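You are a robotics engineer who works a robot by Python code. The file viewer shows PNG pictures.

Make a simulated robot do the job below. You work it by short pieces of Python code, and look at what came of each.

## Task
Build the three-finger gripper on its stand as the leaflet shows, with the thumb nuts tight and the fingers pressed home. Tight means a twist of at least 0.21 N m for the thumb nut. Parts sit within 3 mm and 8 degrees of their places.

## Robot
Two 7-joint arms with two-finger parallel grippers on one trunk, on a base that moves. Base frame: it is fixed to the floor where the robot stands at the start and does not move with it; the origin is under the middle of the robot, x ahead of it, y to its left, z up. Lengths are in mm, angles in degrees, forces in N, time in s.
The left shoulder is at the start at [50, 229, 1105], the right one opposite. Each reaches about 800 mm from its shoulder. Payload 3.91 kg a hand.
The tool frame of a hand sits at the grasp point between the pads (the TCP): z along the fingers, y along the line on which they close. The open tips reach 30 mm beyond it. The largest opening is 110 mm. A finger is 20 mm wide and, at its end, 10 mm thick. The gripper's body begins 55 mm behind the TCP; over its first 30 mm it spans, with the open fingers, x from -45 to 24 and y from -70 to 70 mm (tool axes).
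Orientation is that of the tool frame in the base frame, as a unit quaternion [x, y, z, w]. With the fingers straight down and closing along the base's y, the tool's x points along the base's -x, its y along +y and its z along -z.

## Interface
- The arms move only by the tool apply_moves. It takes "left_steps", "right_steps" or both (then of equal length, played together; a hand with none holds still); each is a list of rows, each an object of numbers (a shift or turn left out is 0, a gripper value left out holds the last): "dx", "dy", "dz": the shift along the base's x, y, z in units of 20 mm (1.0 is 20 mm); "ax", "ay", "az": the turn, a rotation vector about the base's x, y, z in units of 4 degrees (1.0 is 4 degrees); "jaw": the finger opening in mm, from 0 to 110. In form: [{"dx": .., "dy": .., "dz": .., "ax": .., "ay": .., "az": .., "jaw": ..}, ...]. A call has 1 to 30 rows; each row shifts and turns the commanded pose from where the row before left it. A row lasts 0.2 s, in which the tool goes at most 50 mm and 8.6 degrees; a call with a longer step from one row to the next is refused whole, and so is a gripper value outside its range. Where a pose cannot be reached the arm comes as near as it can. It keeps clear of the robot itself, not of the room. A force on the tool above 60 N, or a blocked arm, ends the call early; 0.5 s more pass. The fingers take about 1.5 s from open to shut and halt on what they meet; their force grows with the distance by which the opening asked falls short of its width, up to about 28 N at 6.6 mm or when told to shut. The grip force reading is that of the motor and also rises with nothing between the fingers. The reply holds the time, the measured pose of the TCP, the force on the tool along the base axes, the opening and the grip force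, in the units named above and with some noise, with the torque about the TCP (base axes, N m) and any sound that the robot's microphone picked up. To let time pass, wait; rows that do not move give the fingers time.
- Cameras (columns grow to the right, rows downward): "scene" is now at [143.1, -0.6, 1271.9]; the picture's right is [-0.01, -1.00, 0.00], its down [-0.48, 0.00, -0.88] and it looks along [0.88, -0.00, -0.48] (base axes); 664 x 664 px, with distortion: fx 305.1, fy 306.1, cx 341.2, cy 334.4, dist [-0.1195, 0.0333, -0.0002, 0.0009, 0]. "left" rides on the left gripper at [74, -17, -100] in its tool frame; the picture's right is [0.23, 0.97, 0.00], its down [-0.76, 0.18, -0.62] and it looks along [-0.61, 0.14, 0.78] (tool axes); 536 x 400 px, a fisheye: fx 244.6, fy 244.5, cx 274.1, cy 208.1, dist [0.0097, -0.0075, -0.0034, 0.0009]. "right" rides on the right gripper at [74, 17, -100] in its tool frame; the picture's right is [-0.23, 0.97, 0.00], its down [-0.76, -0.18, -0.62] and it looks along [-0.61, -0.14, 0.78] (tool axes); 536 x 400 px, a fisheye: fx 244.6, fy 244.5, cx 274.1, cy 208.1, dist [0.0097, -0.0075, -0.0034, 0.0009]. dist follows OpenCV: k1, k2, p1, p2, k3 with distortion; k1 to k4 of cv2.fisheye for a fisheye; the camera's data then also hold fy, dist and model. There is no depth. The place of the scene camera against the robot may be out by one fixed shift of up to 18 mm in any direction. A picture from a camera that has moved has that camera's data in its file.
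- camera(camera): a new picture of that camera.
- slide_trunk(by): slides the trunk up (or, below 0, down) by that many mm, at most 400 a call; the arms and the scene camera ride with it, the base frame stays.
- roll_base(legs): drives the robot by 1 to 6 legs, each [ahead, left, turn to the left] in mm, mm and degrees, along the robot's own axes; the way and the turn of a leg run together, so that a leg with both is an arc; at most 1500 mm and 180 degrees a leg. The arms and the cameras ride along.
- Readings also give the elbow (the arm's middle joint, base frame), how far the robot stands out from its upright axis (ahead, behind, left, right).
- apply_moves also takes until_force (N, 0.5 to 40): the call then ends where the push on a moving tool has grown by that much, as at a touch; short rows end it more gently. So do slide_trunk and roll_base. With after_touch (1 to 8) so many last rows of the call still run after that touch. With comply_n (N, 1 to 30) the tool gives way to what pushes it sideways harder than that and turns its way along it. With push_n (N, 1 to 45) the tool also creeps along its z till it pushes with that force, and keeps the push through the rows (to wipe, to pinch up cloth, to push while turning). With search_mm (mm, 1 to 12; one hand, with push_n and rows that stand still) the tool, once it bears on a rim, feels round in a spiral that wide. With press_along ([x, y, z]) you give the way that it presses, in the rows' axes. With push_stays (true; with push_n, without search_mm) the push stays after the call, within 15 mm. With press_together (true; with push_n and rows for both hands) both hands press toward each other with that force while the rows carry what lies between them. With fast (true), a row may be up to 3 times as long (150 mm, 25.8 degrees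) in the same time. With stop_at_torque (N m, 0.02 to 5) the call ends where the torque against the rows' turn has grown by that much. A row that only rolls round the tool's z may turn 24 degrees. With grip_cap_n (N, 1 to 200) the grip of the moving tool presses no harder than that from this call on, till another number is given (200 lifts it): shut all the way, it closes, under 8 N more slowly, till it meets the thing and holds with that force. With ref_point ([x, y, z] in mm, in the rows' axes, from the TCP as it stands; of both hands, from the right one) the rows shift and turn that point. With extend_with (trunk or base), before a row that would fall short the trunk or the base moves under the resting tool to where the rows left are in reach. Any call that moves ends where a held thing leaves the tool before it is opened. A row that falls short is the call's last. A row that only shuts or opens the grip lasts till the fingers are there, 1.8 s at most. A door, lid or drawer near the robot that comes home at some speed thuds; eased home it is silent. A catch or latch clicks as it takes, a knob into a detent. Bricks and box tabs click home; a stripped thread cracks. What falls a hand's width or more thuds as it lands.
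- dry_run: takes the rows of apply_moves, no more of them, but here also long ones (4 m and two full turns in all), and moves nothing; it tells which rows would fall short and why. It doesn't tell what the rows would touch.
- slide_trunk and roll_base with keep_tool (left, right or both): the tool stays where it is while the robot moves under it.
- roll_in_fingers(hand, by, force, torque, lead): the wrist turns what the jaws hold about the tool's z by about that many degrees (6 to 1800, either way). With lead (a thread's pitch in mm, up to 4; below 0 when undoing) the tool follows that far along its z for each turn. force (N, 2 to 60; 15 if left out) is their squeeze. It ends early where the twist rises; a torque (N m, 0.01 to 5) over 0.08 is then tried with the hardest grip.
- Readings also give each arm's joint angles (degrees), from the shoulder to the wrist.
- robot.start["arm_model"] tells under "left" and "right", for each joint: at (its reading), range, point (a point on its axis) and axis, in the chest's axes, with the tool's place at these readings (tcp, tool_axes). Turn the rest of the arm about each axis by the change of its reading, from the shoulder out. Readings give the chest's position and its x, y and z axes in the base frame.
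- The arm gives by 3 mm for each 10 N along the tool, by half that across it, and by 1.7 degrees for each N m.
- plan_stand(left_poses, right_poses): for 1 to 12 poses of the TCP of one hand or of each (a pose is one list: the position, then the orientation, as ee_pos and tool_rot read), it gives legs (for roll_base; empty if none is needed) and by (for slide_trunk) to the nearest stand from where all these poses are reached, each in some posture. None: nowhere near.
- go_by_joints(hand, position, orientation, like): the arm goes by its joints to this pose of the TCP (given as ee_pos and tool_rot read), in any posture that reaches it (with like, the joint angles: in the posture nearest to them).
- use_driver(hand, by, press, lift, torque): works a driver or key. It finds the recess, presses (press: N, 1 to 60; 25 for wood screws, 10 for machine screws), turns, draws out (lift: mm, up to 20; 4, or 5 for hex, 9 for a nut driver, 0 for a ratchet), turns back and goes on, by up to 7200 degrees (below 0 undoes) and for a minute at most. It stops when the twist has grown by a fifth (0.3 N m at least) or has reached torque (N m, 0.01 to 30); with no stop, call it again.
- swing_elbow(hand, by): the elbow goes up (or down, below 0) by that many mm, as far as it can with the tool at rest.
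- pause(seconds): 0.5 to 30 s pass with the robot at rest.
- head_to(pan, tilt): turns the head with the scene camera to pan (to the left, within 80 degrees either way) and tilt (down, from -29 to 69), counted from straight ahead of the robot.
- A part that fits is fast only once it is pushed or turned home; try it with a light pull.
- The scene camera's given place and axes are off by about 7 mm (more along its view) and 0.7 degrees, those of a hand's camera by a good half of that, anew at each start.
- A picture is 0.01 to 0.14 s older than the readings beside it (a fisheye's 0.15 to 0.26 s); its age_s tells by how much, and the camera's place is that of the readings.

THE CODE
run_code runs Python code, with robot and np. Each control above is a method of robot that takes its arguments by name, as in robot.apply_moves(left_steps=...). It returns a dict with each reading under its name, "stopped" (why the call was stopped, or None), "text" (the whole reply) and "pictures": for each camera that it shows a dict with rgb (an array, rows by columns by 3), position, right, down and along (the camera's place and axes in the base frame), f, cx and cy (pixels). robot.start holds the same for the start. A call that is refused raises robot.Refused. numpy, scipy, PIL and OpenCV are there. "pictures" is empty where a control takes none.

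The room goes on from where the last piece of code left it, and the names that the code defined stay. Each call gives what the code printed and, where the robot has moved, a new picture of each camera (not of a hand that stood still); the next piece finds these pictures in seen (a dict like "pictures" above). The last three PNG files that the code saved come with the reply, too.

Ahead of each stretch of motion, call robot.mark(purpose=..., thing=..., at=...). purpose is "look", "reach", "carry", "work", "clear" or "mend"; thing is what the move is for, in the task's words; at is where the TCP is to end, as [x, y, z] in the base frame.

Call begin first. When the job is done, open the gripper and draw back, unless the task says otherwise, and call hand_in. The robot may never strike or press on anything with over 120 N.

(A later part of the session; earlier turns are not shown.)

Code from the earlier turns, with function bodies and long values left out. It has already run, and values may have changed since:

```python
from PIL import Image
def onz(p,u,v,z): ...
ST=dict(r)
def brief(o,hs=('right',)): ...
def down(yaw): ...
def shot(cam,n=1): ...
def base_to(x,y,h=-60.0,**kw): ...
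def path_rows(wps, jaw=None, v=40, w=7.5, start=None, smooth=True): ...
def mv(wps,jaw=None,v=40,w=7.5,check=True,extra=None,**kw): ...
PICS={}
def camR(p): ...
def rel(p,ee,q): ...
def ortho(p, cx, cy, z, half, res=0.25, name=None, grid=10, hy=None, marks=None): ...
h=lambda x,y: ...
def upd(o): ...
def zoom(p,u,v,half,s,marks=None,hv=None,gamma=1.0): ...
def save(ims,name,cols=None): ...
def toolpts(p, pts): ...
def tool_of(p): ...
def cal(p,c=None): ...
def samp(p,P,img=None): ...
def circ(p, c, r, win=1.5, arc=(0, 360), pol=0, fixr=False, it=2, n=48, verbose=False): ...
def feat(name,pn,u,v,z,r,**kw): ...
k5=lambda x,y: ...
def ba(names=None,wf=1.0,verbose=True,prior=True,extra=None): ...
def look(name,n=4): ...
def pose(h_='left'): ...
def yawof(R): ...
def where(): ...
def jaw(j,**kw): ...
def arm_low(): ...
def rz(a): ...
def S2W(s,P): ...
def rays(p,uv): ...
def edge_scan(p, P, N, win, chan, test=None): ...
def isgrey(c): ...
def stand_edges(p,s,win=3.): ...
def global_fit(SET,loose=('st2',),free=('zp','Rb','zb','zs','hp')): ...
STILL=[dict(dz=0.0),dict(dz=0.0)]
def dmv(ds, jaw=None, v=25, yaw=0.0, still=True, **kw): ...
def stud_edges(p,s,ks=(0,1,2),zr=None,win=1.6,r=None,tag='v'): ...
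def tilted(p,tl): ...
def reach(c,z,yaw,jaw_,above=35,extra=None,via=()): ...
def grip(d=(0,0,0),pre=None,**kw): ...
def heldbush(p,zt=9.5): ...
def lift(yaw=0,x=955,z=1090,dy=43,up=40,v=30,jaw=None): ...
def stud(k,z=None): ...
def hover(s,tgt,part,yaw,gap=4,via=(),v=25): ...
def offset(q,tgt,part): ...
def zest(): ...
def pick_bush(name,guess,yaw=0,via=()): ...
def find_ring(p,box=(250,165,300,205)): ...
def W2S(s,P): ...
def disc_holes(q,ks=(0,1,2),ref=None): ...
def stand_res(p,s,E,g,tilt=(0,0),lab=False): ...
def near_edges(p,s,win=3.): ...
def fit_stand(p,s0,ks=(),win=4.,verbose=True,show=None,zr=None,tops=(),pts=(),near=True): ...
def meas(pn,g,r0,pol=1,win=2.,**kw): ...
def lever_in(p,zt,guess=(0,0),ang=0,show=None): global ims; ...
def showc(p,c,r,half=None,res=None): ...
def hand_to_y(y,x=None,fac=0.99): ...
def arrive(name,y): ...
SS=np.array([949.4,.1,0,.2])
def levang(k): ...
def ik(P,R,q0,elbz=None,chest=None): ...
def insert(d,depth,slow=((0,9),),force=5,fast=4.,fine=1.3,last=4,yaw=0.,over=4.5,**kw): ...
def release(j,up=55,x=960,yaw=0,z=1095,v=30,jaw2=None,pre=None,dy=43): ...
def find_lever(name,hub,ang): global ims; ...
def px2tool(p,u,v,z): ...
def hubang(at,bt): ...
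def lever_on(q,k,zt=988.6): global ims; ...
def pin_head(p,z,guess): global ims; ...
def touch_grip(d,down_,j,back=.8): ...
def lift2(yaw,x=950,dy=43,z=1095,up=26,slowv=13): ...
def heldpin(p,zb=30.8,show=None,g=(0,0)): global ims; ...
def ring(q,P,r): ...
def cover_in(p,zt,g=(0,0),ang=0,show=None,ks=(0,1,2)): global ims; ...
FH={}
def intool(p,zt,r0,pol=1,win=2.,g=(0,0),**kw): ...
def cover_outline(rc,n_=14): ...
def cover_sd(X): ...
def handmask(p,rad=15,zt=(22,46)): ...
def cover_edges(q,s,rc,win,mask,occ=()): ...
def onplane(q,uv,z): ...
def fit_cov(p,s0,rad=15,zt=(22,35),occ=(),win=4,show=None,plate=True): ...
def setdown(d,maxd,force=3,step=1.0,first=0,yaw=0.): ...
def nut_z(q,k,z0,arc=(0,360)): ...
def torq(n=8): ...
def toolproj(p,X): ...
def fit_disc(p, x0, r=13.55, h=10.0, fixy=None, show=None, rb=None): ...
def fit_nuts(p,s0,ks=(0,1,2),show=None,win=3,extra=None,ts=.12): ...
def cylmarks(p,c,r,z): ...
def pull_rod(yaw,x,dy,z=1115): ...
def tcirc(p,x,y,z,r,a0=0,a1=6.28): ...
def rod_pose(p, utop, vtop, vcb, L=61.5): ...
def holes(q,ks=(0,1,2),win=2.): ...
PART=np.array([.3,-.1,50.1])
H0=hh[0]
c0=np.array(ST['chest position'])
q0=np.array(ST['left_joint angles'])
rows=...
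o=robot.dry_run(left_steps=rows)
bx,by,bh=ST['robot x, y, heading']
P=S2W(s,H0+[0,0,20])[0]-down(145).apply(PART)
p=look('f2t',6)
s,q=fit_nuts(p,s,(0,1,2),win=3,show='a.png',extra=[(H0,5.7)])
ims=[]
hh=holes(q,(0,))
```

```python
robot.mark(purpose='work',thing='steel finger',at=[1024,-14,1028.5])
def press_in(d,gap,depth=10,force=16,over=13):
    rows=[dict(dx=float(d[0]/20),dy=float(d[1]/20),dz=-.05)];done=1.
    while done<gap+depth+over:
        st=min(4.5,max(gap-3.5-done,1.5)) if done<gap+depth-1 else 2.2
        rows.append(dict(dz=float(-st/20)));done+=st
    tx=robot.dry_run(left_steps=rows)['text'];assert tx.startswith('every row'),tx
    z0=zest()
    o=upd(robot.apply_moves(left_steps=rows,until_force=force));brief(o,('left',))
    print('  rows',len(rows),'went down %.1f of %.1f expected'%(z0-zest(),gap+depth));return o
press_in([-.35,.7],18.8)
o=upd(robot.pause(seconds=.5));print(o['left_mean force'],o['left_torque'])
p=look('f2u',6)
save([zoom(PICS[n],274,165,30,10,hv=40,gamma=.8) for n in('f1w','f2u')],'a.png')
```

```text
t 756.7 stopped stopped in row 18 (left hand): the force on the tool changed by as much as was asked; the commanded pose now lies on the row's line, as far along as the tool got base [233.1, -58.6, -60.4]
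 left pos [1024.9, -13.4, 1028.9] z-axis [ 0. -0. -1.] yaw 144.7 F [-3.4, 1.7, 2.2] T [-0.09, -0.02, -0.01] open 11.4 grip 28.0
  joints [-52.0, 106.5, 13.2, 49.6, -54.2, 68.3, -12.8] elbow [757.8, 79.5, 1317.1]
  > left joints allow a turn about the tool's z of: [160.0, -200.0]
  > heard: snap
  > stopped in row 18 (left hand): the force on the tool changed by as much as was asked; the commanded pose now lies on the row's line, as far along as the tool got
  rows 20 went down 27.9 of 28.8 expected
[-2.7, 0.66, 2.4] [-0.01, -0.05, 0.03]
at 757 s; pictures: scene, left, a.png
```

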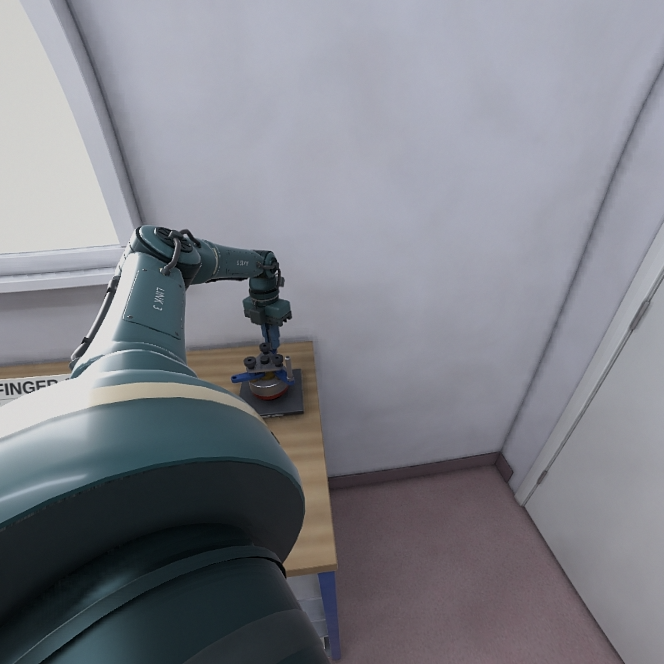

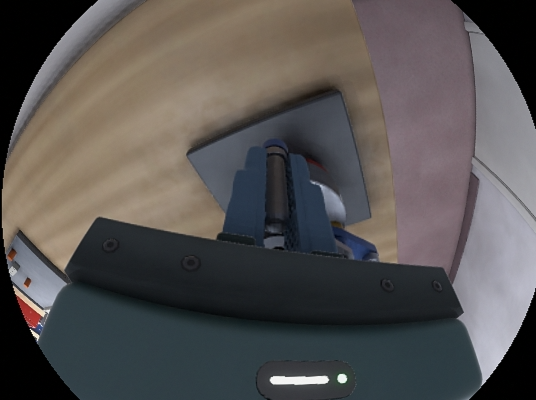

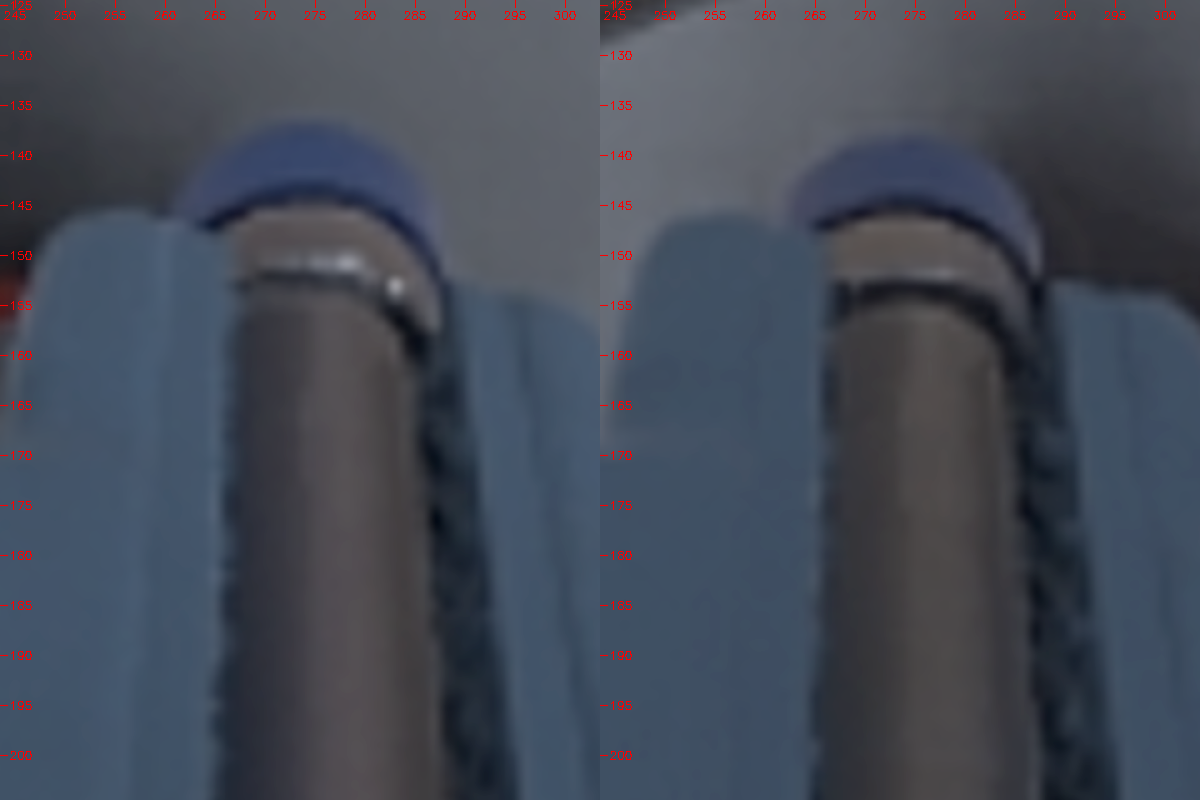

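```python
robot.mark(purpose='clear',thing='steel finger',at=[945,-15,1120])
release(30,up=60,x=925,yaw=100,z=1120,dy=45)
robot.pause(seconds=.5)
p=look('f2done',5)
Image.fromarray(zoom(p,274,135,140,4,hv=120)).save('b.png')
robot.mark(purpose='reach',thing='steel finger',at=[800,1003,960])
hand_to_y(985,x=212)
robot.pause(seconds=.5)
p=look('f3a',5)
F3=np.array([799.6,1003.2])
Image.fromarray(zoom(p,330,160,90,6,hv=70,marks=np.concatenate([cylmarks(p,F3,6,981),cylmarks(p,F3,8,921)]))).save('a.png')
```

```text
t 760.2 stopped None base [233.2, -58.6, -60.4]
 left pos [943.8, -14.8, 1119.9] z-axis [ 0.01  0.   -1.  ] yaw 100.1 F [-0.2, 0.1, 0.4] T [0.02, 0.01, 0.02] open 30.2 grip 0.1
  joints [16.9, 110.1, -35.4, 82.3, -68.5, 75.9, -38.8] elbow [707.4, 162.1, 1373.1]
  > left joints allow a turn about the tool's z of: [130.0, -250.0]
  arm centre line to leaflet top edge 195 shoulder [ 458.8     6.77 1276.5 ] elbow [ 709.55  162.92 1372.75] wrist [ 942.94  -15.63 1308.96]
t 766.0 stopped None base [220.2, 928.4, -60.1]
 left pos [931.7, 979.6, 1120.9] z-axis [ 0.01  0.   -1.  ] yaw 100.6 F [0.1, 0.7, -0.4] T [-0.02, 0.03, 0.0] open 30.2 grip 0.2
  joints [16.9, 110.2, -35.4, 82.2, -68.4, 76.0, -38.7] elbow [691.6, 1154.6, 1374.2]
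at 766 s; pictures: scene, right, left, b.png, a.png
```

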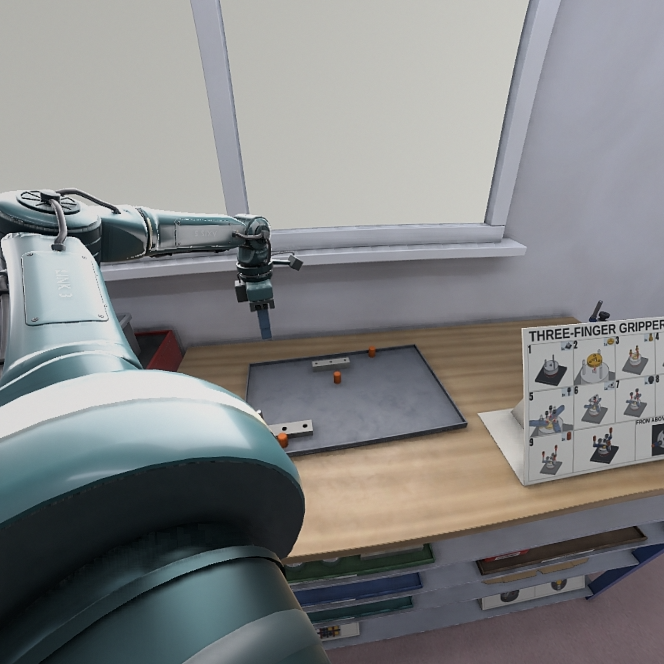

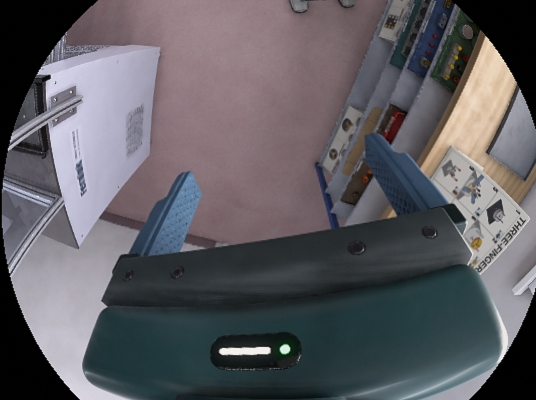

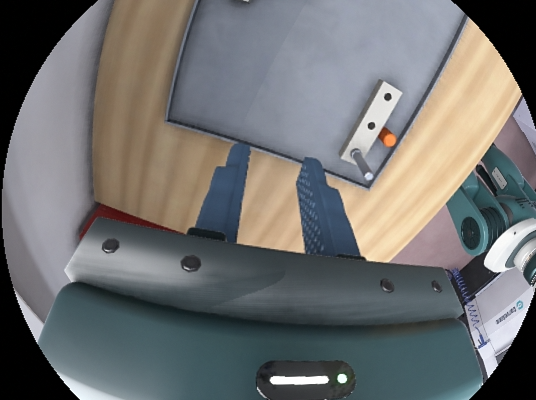

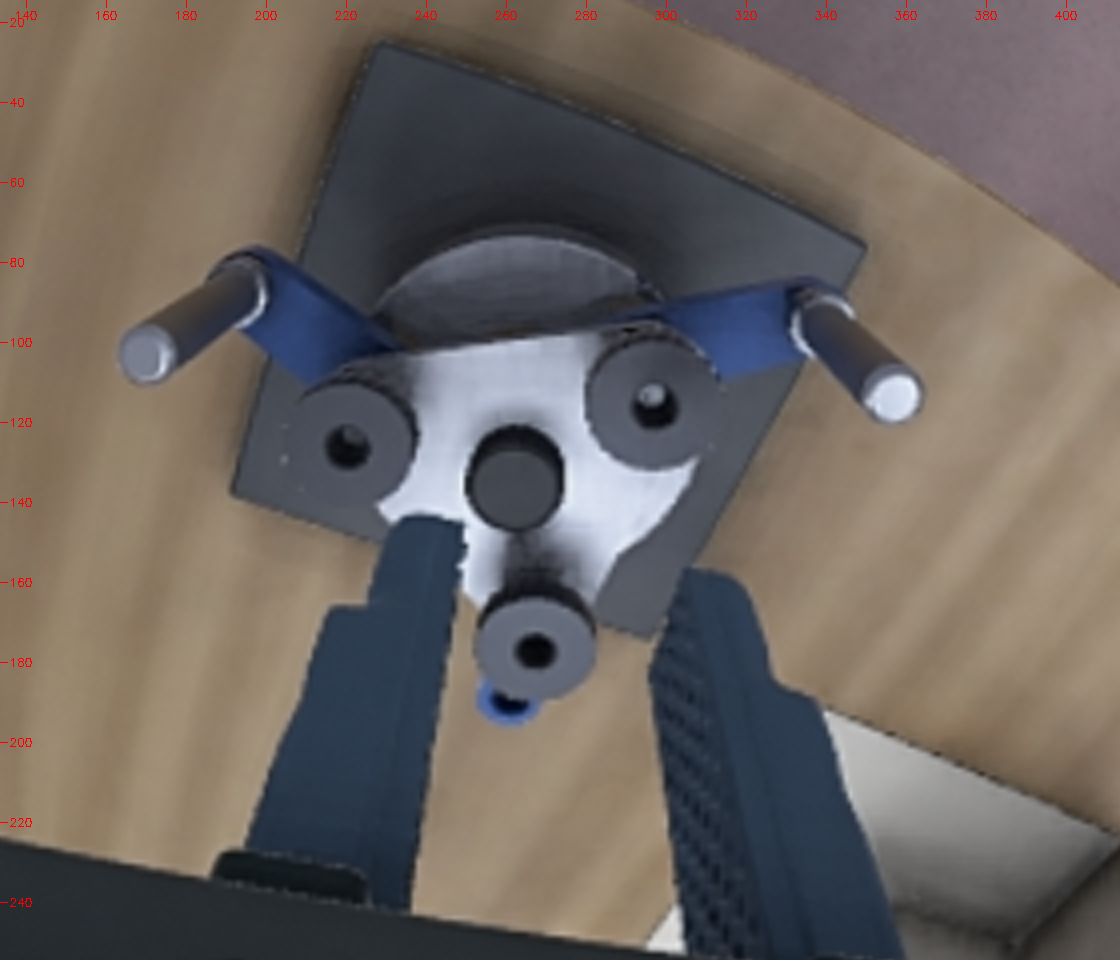

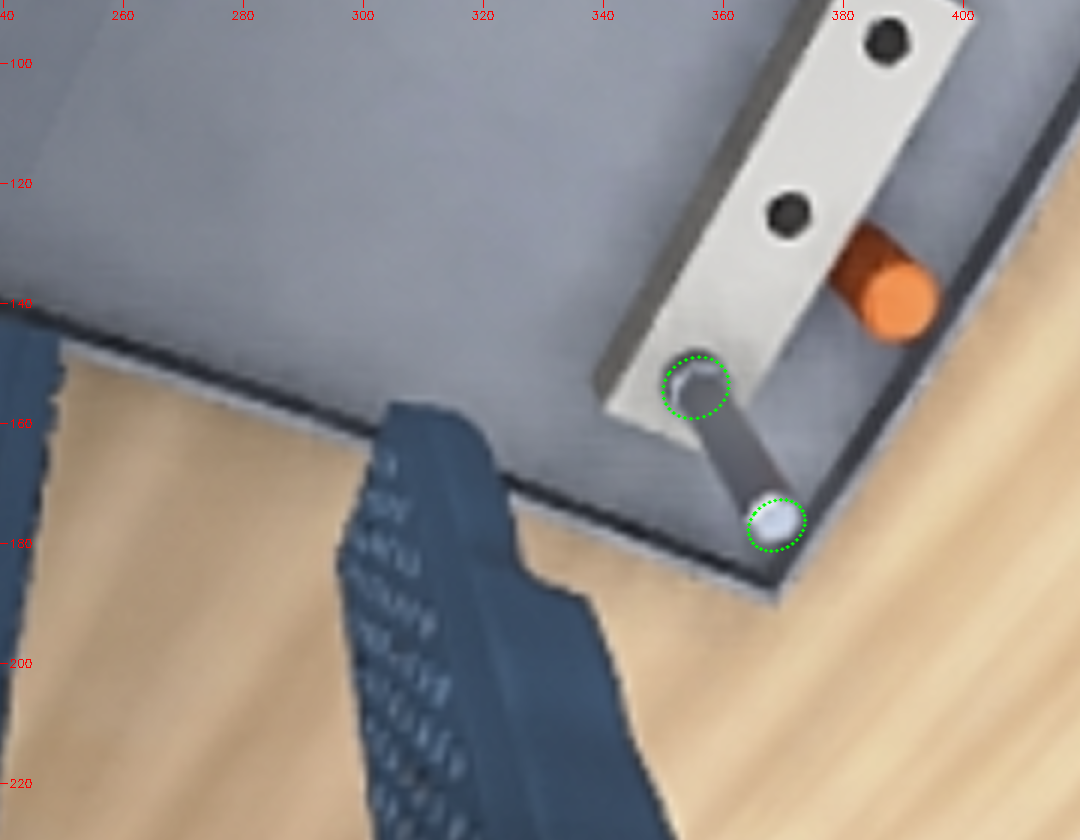

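```python
F3=onz(p,368.5,176.2,982)[:2];print(F3)
mv([([812,1001,1048],down(100)),([*F3,1018],None),([*F3,985],None),([*F3,963.5],None)],jaw=28,v=28,extra=STILL)
p=look('f3b',6)
Image.fromarray(zoom(p,274,190,70,8,hv=70,marks=np.concatenate([cylmarks(p,F3,4.3,982),cylmarks(p,F3,8,920.5)]))).save('a.png')
print(p['t'])
```

```text
[ 801.62 1002.04]
t 768.9 stopped None base [220.1, 928.8, -60.1]
 left pos [801.6, 1000.2, 963.0] z-axis [ 0.01  0.   -1.  ] yaw 100.1 F [0.2, -0.3, 0.1] T [0.01, -0.04, 0.0] open 28.6 grip 0.0
  joints [17.2, 112.8, -64.6, 111.3, -81.4, 40.8, -18.8] elbow [687.5, 1163.9, 1375.8]
  > left joints allow a turn about the tool's z of: [150.0, -300.0]
[ 800.04 1001.44  963.31]
at 769 s; pictures: scene, left, a.png
```

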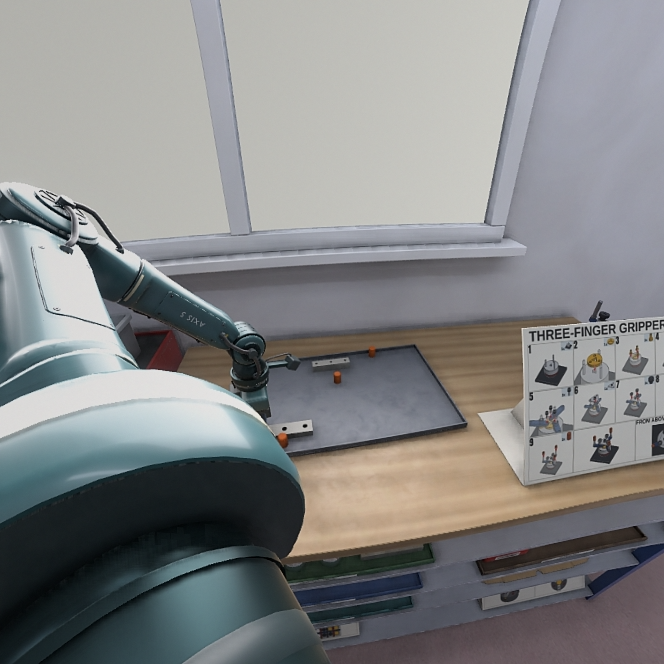

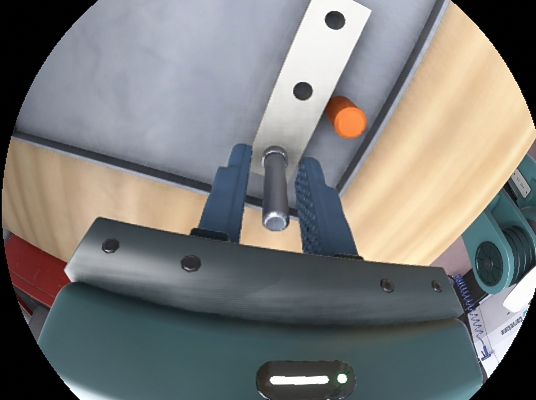

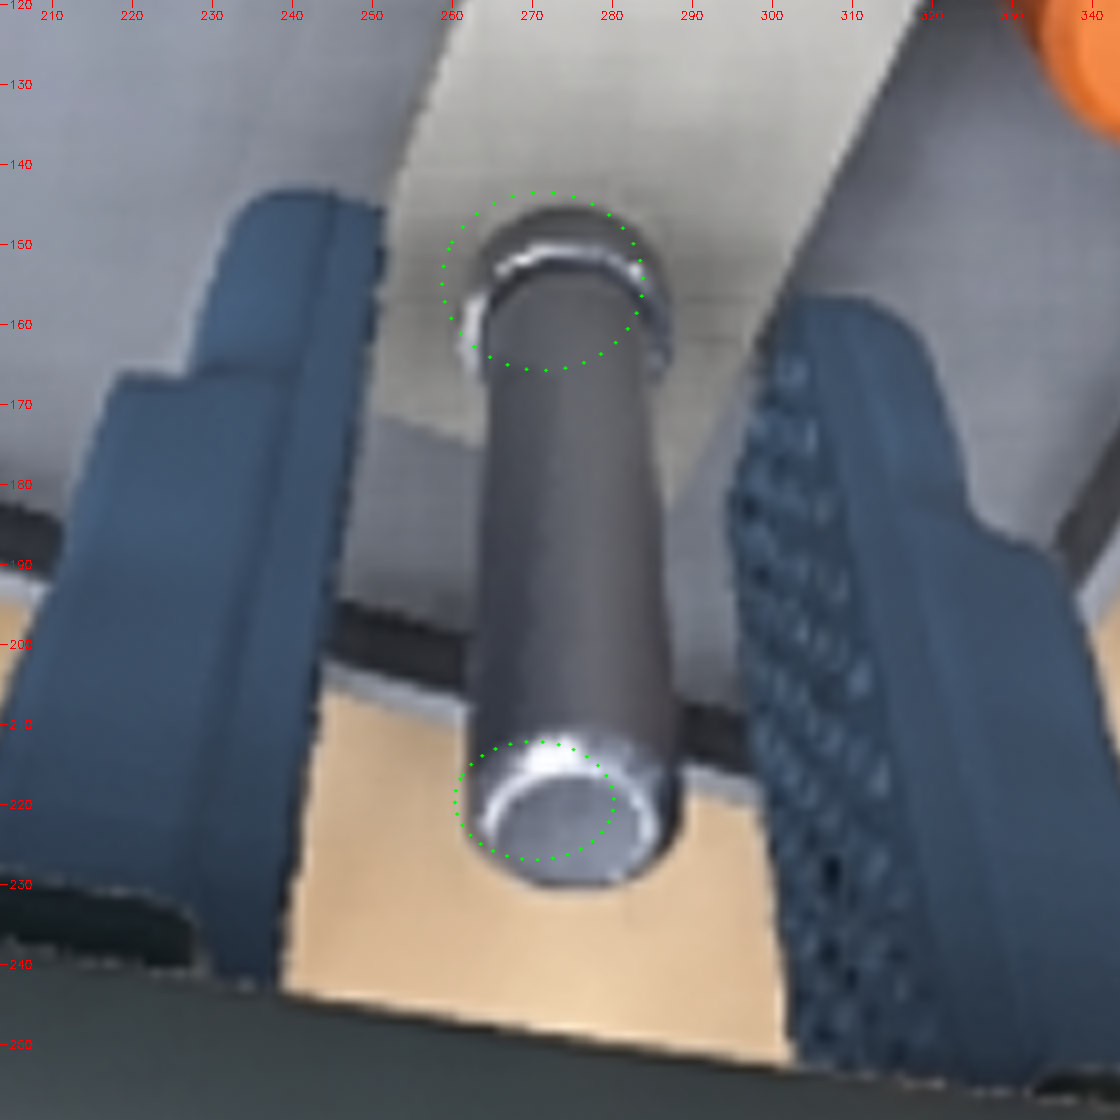

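```python
x=rod_pose(p,274.8,223.2,145.0,61.7);print(x)
dv=p['Rt']@(x-np.array([.5,.2,-22.8]));print(dv)
assert np.linalg.norm(dv)<7
grip(dv,pre=20)
robot.pause(seconds=.5)
p0=look('f3g',4)
robot.mark(purpose='carry',thing='steel finger',at=[924,72,1040])
pull_rod(100,928,50,z=1120)
p=look('f3h',6)
assert ST['left_opening']>10
hand_to_y(80,x=215)
robot.pause(seconds=.5)
p1=look('f3s',6)
save([zoom(a_,274,185,35,9,hv=60,gamma=.8) for a_ in (p0,p,p1)],'b.png')
s,q=fit_nuts(p1,SS,(0,1,2),win=4,show='a.png',extra=[([*FH[1][:2],988.4],5.7)])
ims=[];hh=holes(q,(1,))
```

```text
[  0.03   0.16 -20.83]
[-0.03  0.47 -1.97]
t 769.6 stopped None base [220.2, 928.7, -60.1]
 left pos [801.7, 1000.7, 962.2] z-axis [ 0.01  0.   -1.  ] yaw 100.0 F [-0.8, 0.1, 0.4] T [0.0, 0.03, 0.04] open 11.4 grip 28.1
  joints [17.1, 112.7, -64.7, 111.3, -81.5, 40.7, -18.7] elbow [687.9, 1161.8, 1376.9]
  > left joints allow a turn about the tool's z of: [150.0, -300.0]
t 773.1 stopped None base [220.1, 928.8, -60.1]
 left pos [927.1, 982.1, 1120.8] z-axis [-0. -0. -1.] yaw 100.0 F [0.5, -0.4, -0.1] T [0.02, 0.03, -0.01] open 11.3 grip 27.6
  joints [17.2, 110.9, -36.3, 82.7, -67.1, 75.8, -39.6] elbow [692.9, 1159.1, 1375.5]
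  > left joints allow a turn about the tool's z of: [130.0, -250.0]
  arm centre line to leaflet top edge 193 shoulder [ 443.56  998.96 1276.3 ] elbow [ 691.32 1157.62 1376.13] wrist [ 926.51  982.19 1310.34]
t 777.7 stopped None base [222.7, 39.1, -59.9]
 left pos [927.9, 93.4, 1120.3] z-axis [ 0. -0. -1.] yaw 100.3 F [-0.3, -0.5, 0.0] T [0.04, -0.01, 0.02] open 11.3 grip 27.9
  joints [17.2, 110.9, -36.4, 82.9, -67.1, 75.8, -39.5] elbow [694.0, 270.5, 1378.4]
  stand [948.59   0.6   -0.57   0.12] sd [0.7  0.68 0.56 0.12] tilt [-0.  0.] nuts [] res [] {'p0': 23, 'p1': 40, 'p2': 49}
   [922.72  73.49 987.83] r 5.36 e 0.14 n 45
   hole 1 [-25.72  72.95 988.4 ] arm 42.5 angle -19.5
at 778 s; pictures: scene, right, left, b.png, a.png
```

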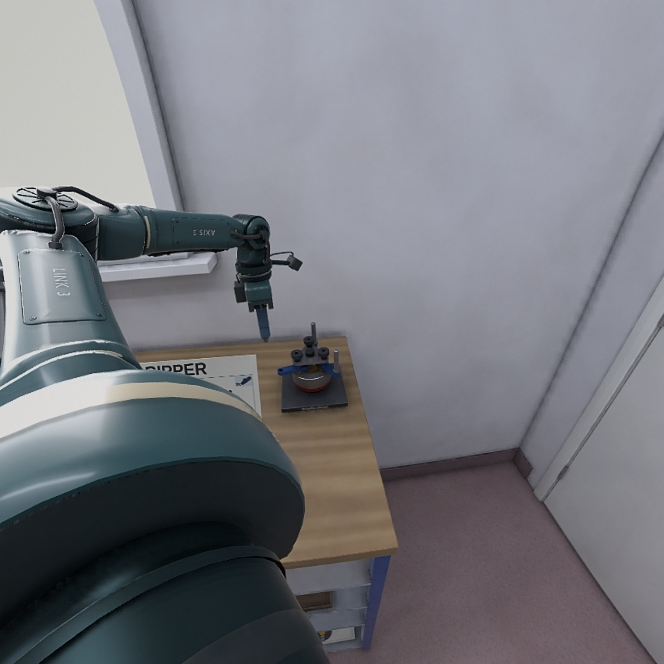

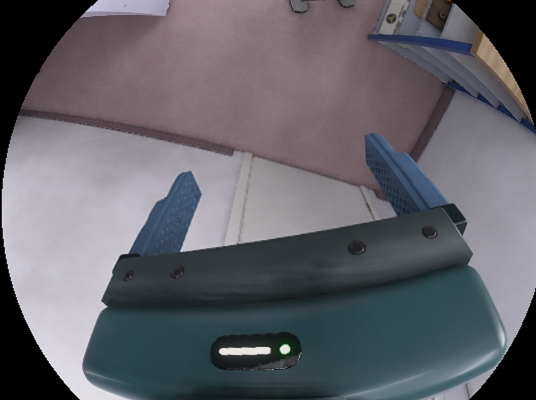

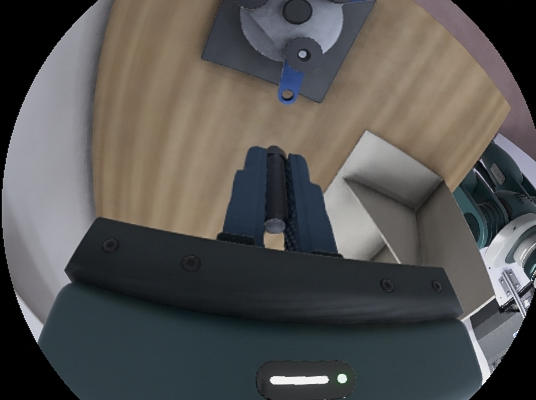

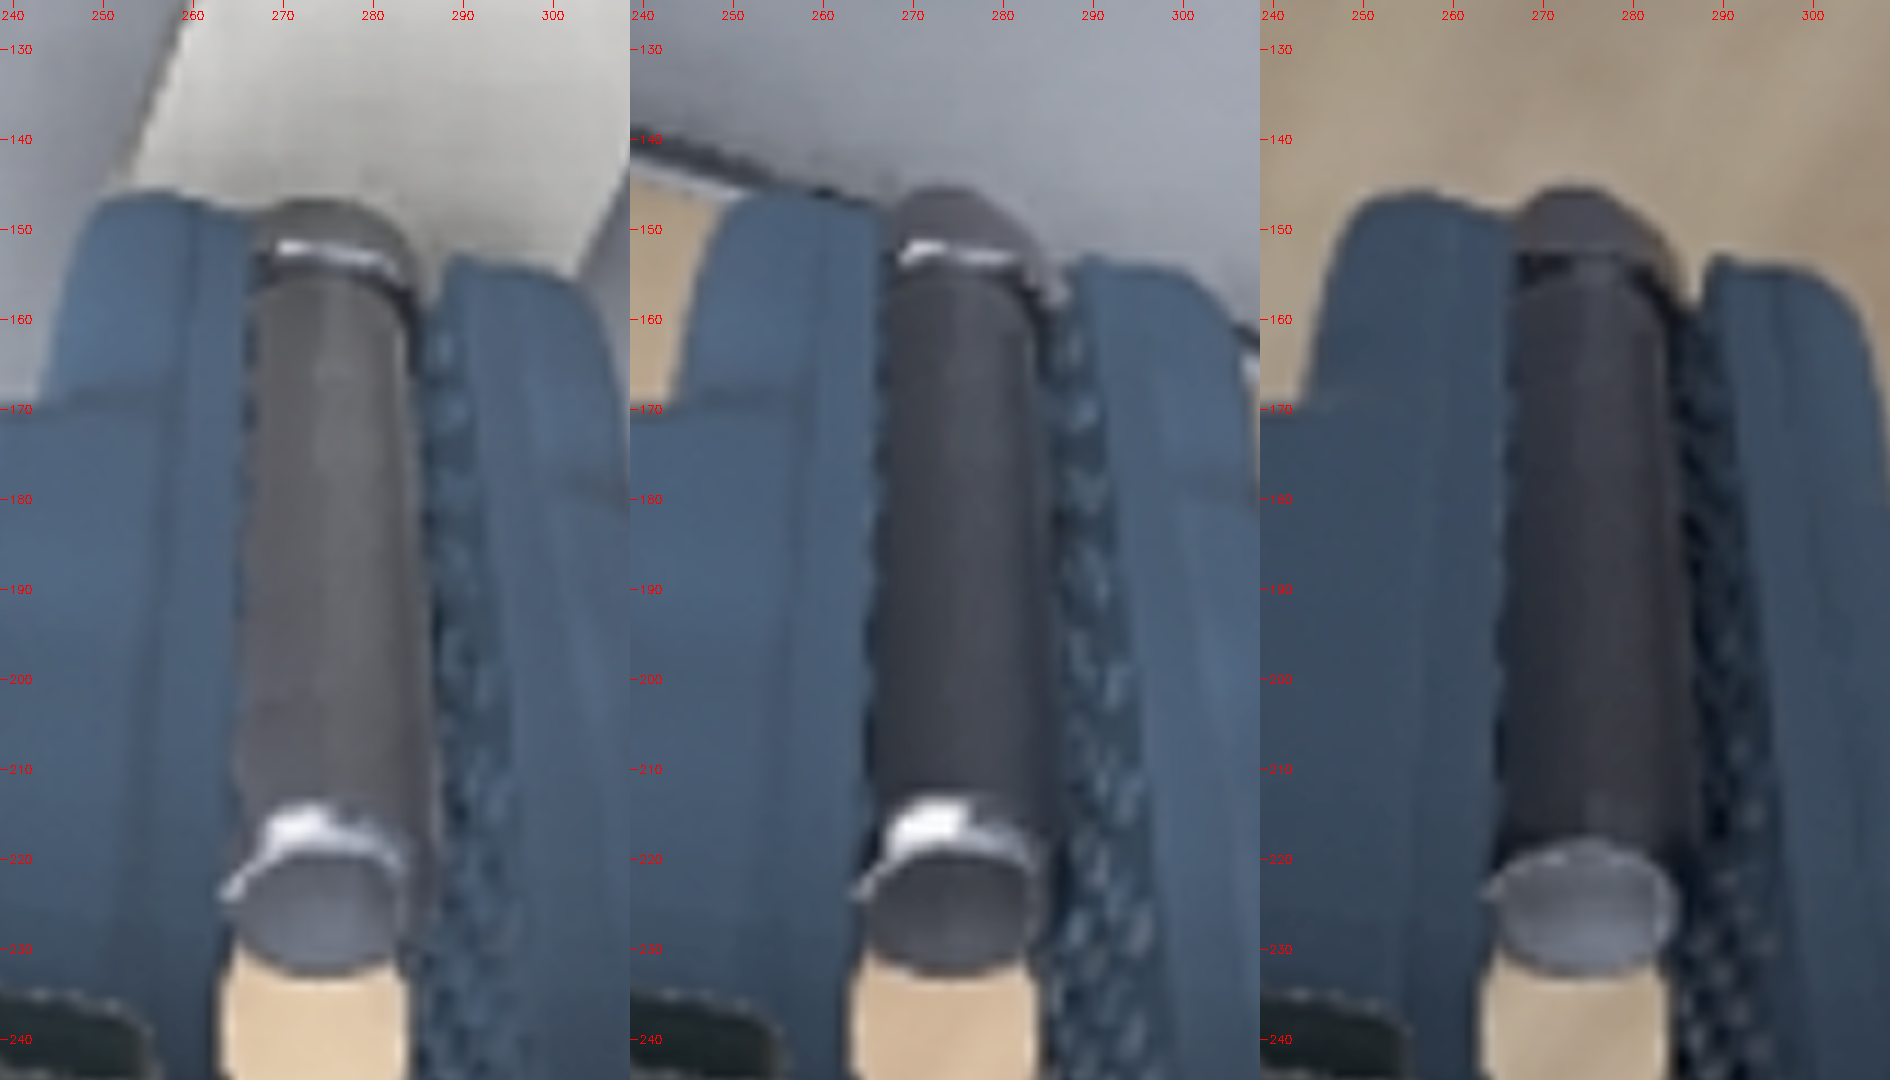

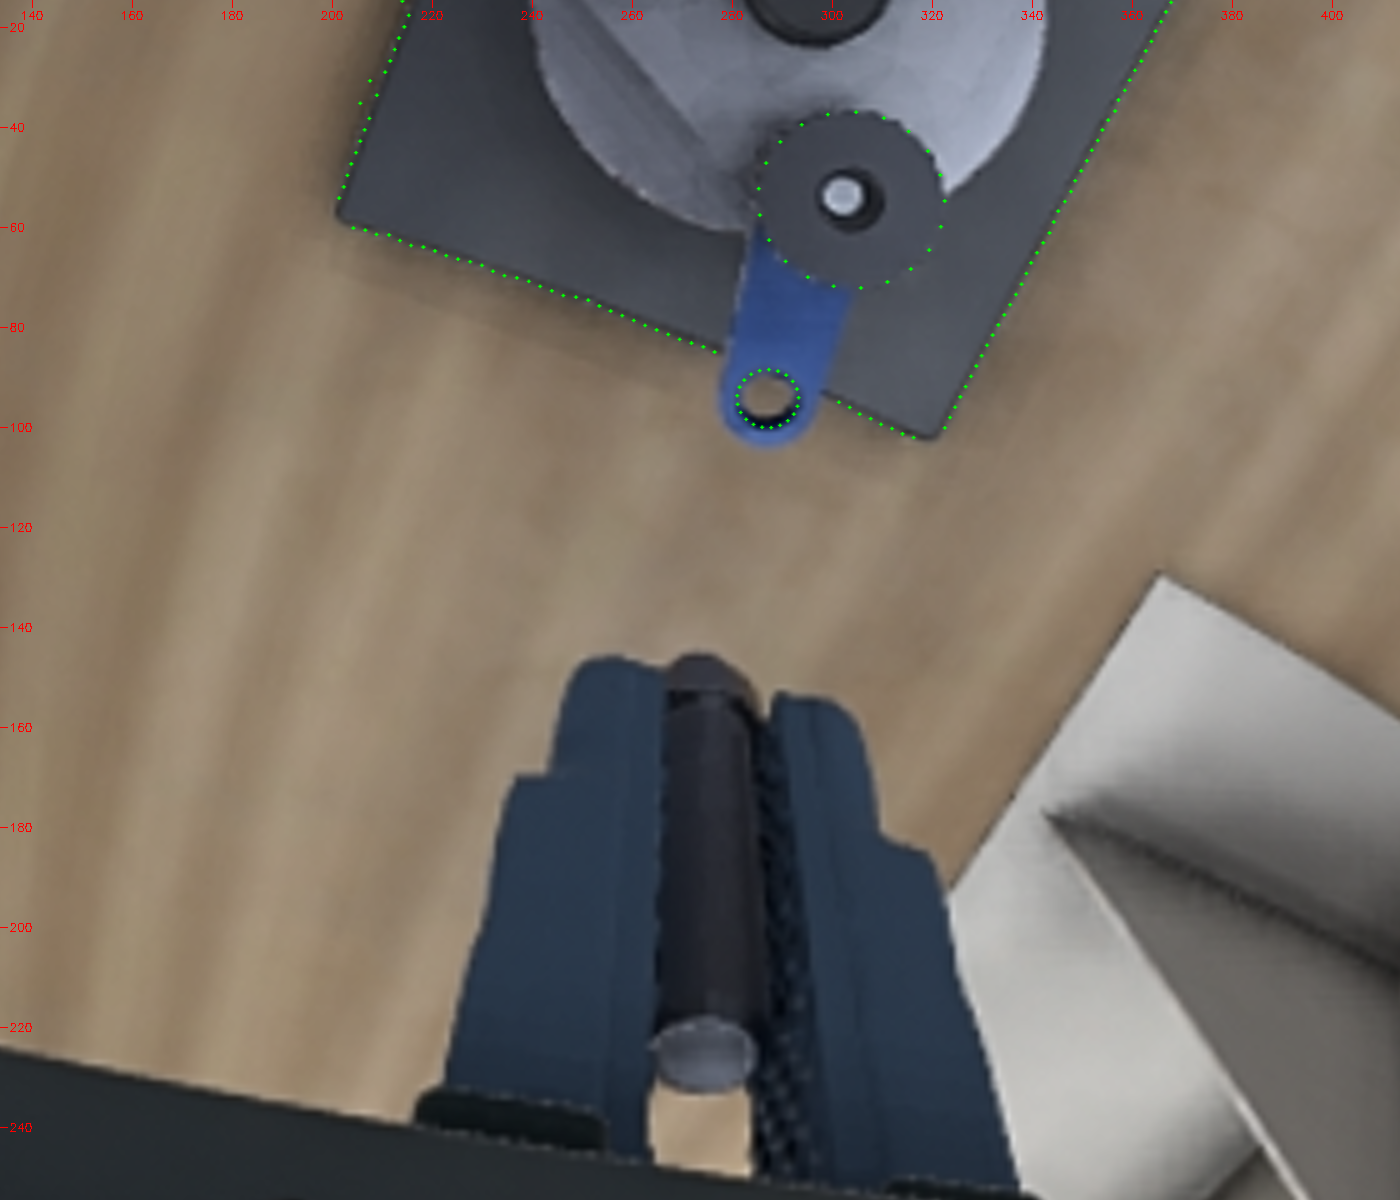

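```python
x=rod_pose(p1,274.8,225.8,146.6,61.7);print(x)
PART=np.array([x[0]-.05,-.1,x[2]+72.8]);print(PART)
H1=np.array([-25.5,72.6,988.4])
hover(s,H1,PART,100,gap=20)
p=look('f3t',6)
s,q=fit_nuts(p,s,(0,1,2),win=3,show='a.png',extra=[(H1,5.7)])
ims=[];hh=holes(q,(1,));save(ims,'b.png')
d=offset(q,hh[1],PART);offset(q,H1,PART)
```

```text
[ -0.63   0.3  -21.72]
[-0.68 -0.1  51.08]
t 779.5 stopped None base [222.7, 39.3, -59.8]
 left pos [923.5, 70.4, 1059.0] z-axis [-0. -0. -1.] yaw 100.3 F [0.1, 0.1, 0.2] T [-0.01, 0.02, 0.0] open 11.3 grip 28.1
  joints [12.6, 104.1, -34.6, 84.1, -73.0, 70.6, -34.5] elbow [711.2, 261.0, 1342.4]
  > left joints allow a turn about the tool's z of: [130.0, -260.0]
  stand [949.26  -1.47  -0.22   0.17] sd [0.26 0.25 0.38 0.11] tilt [-0.03  0.01] nuts [1] res [-0.   -0.01] {'p0': 20, 'p1': 39, 'p2': 48}
   [923.29  71.83 988.18] r 5.74 e 0.11 n 43
   hole 1 [-25.76  73.38 988.4 ] arm 42.9 angle -19.6
  offset to target [  0.54   0.67 -19.97] tool yaw rel 100.14 lean [-0.21 -0.15]
  offset to target [  0.8   -0.11 -19.97] tool yaw rel 100.14 lean [-0.21 -0.15]
at 780 s; pictures: scene, left, a.png, b.png
```

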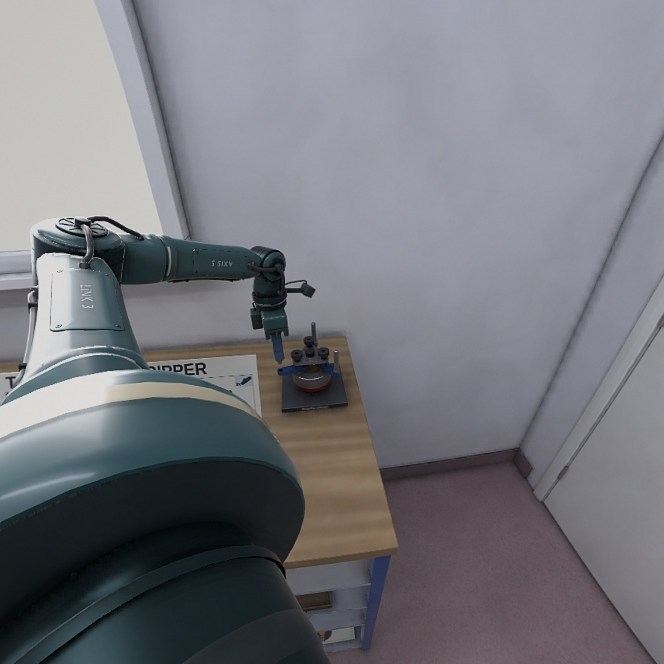

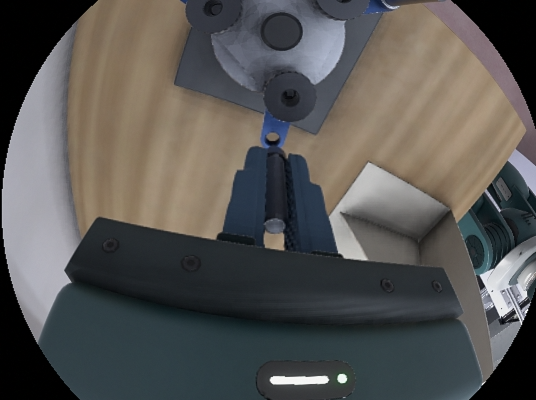

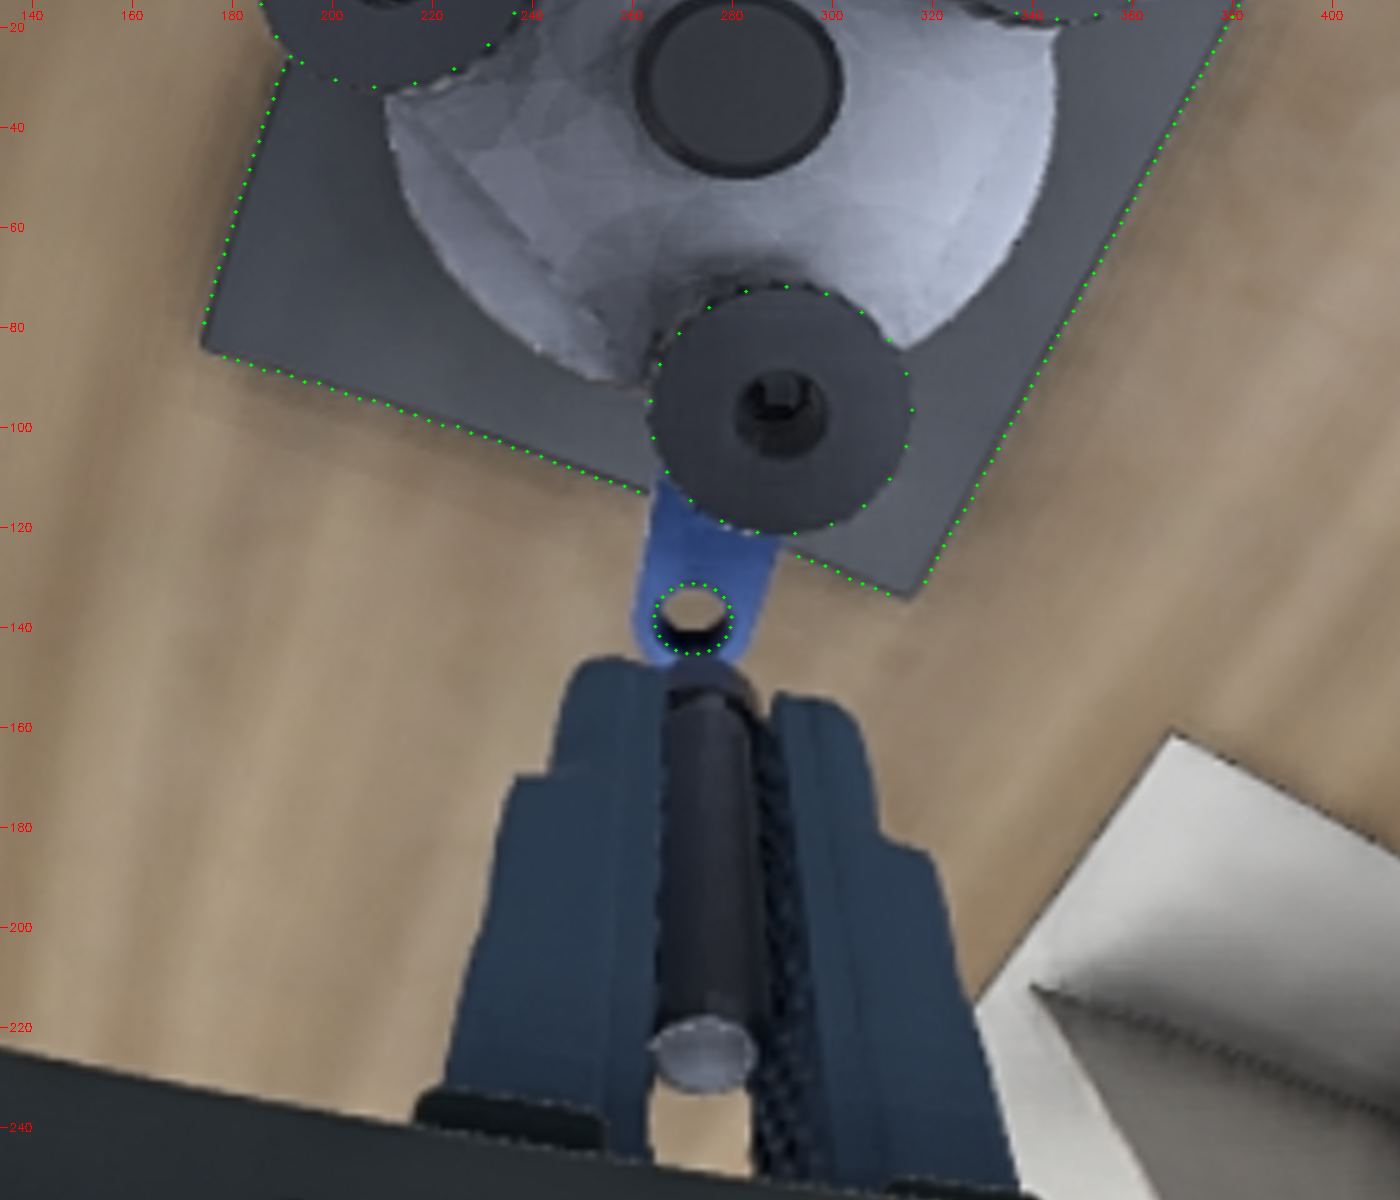

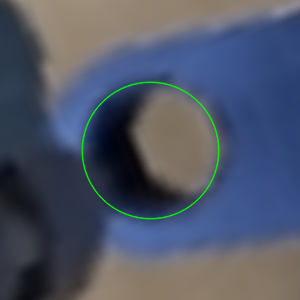

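```python
robot.mark(purpose='work',thing='steel finger',at=[924,72,1029])
press_in([.6,.55],20.)
o=upd(robot.pause(seconds=.5));print(o['left_mean force'],o['left_torque'])
p=look('f3u',6)
s,q=fit_nuts(p,s,(0,1,2),win=3);offset(q,H1,PART)
save([zoom(PICS[n],274,165,30,10,hv=40,gamma=.7) for n in('f2u','f3u')],'a.png')
# the orange tips, from pictures already taken
save([zoom(PICS['f3b'],345,115,30,10,gamma=.9),zoom(PICS['n3b'],0+25,190,30,10),zoom(PICS['n3a'],182,180,30,10)],'b.png')
```

```text
t 784.0 stopped stopped in row 20 (left hand): the force on the tool changed by as much as was asked; the commanded pose now lies on the row's line, as far along as the tool got base [222.7, 39.3, -59.9]
 left pos [924.3, 71.9, 1030.2] z-axis [ 0. -0. -1.] yaw 100.3 F [-2.8, 0.7, 3.2] T [0.04, -0.01, -0.04] open 11.3 grip 28.3
  joints [11.0, 101.0, -35.2, 82.9, -75.2, 68.2, -34.4] elbow [713.2, 256.4, 1326.9]
  > left joints allow a turn about the tool's z of: [130.0, -210.0]
  > heard: snap
  > stopped in row 20 (left hand): the force on the tool changed by as much as was asked; the commanded pose now lies on the row's line, as far along as the tool got
  rows 20 went down 28.9 of 30.0 expected
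[-1.19, -0.02, 2.46] [0.0, 0.01, -0.01]
  stand [949.04   0.44   0.44   0.13] sd [0.24 0.22 0.33 0.11] tilt [-0.01 -0.07] nuts [1] res [ 0.03 -0.01] {'p0': 18, 'p1': 35, 'p2': 48}
  offset to target [-0.11 -0.15  9.64] tool yaw rel 100.18 lean [-0.05 -0.12]
at 784 s; pictures: scene, left, a.png, b.png
```

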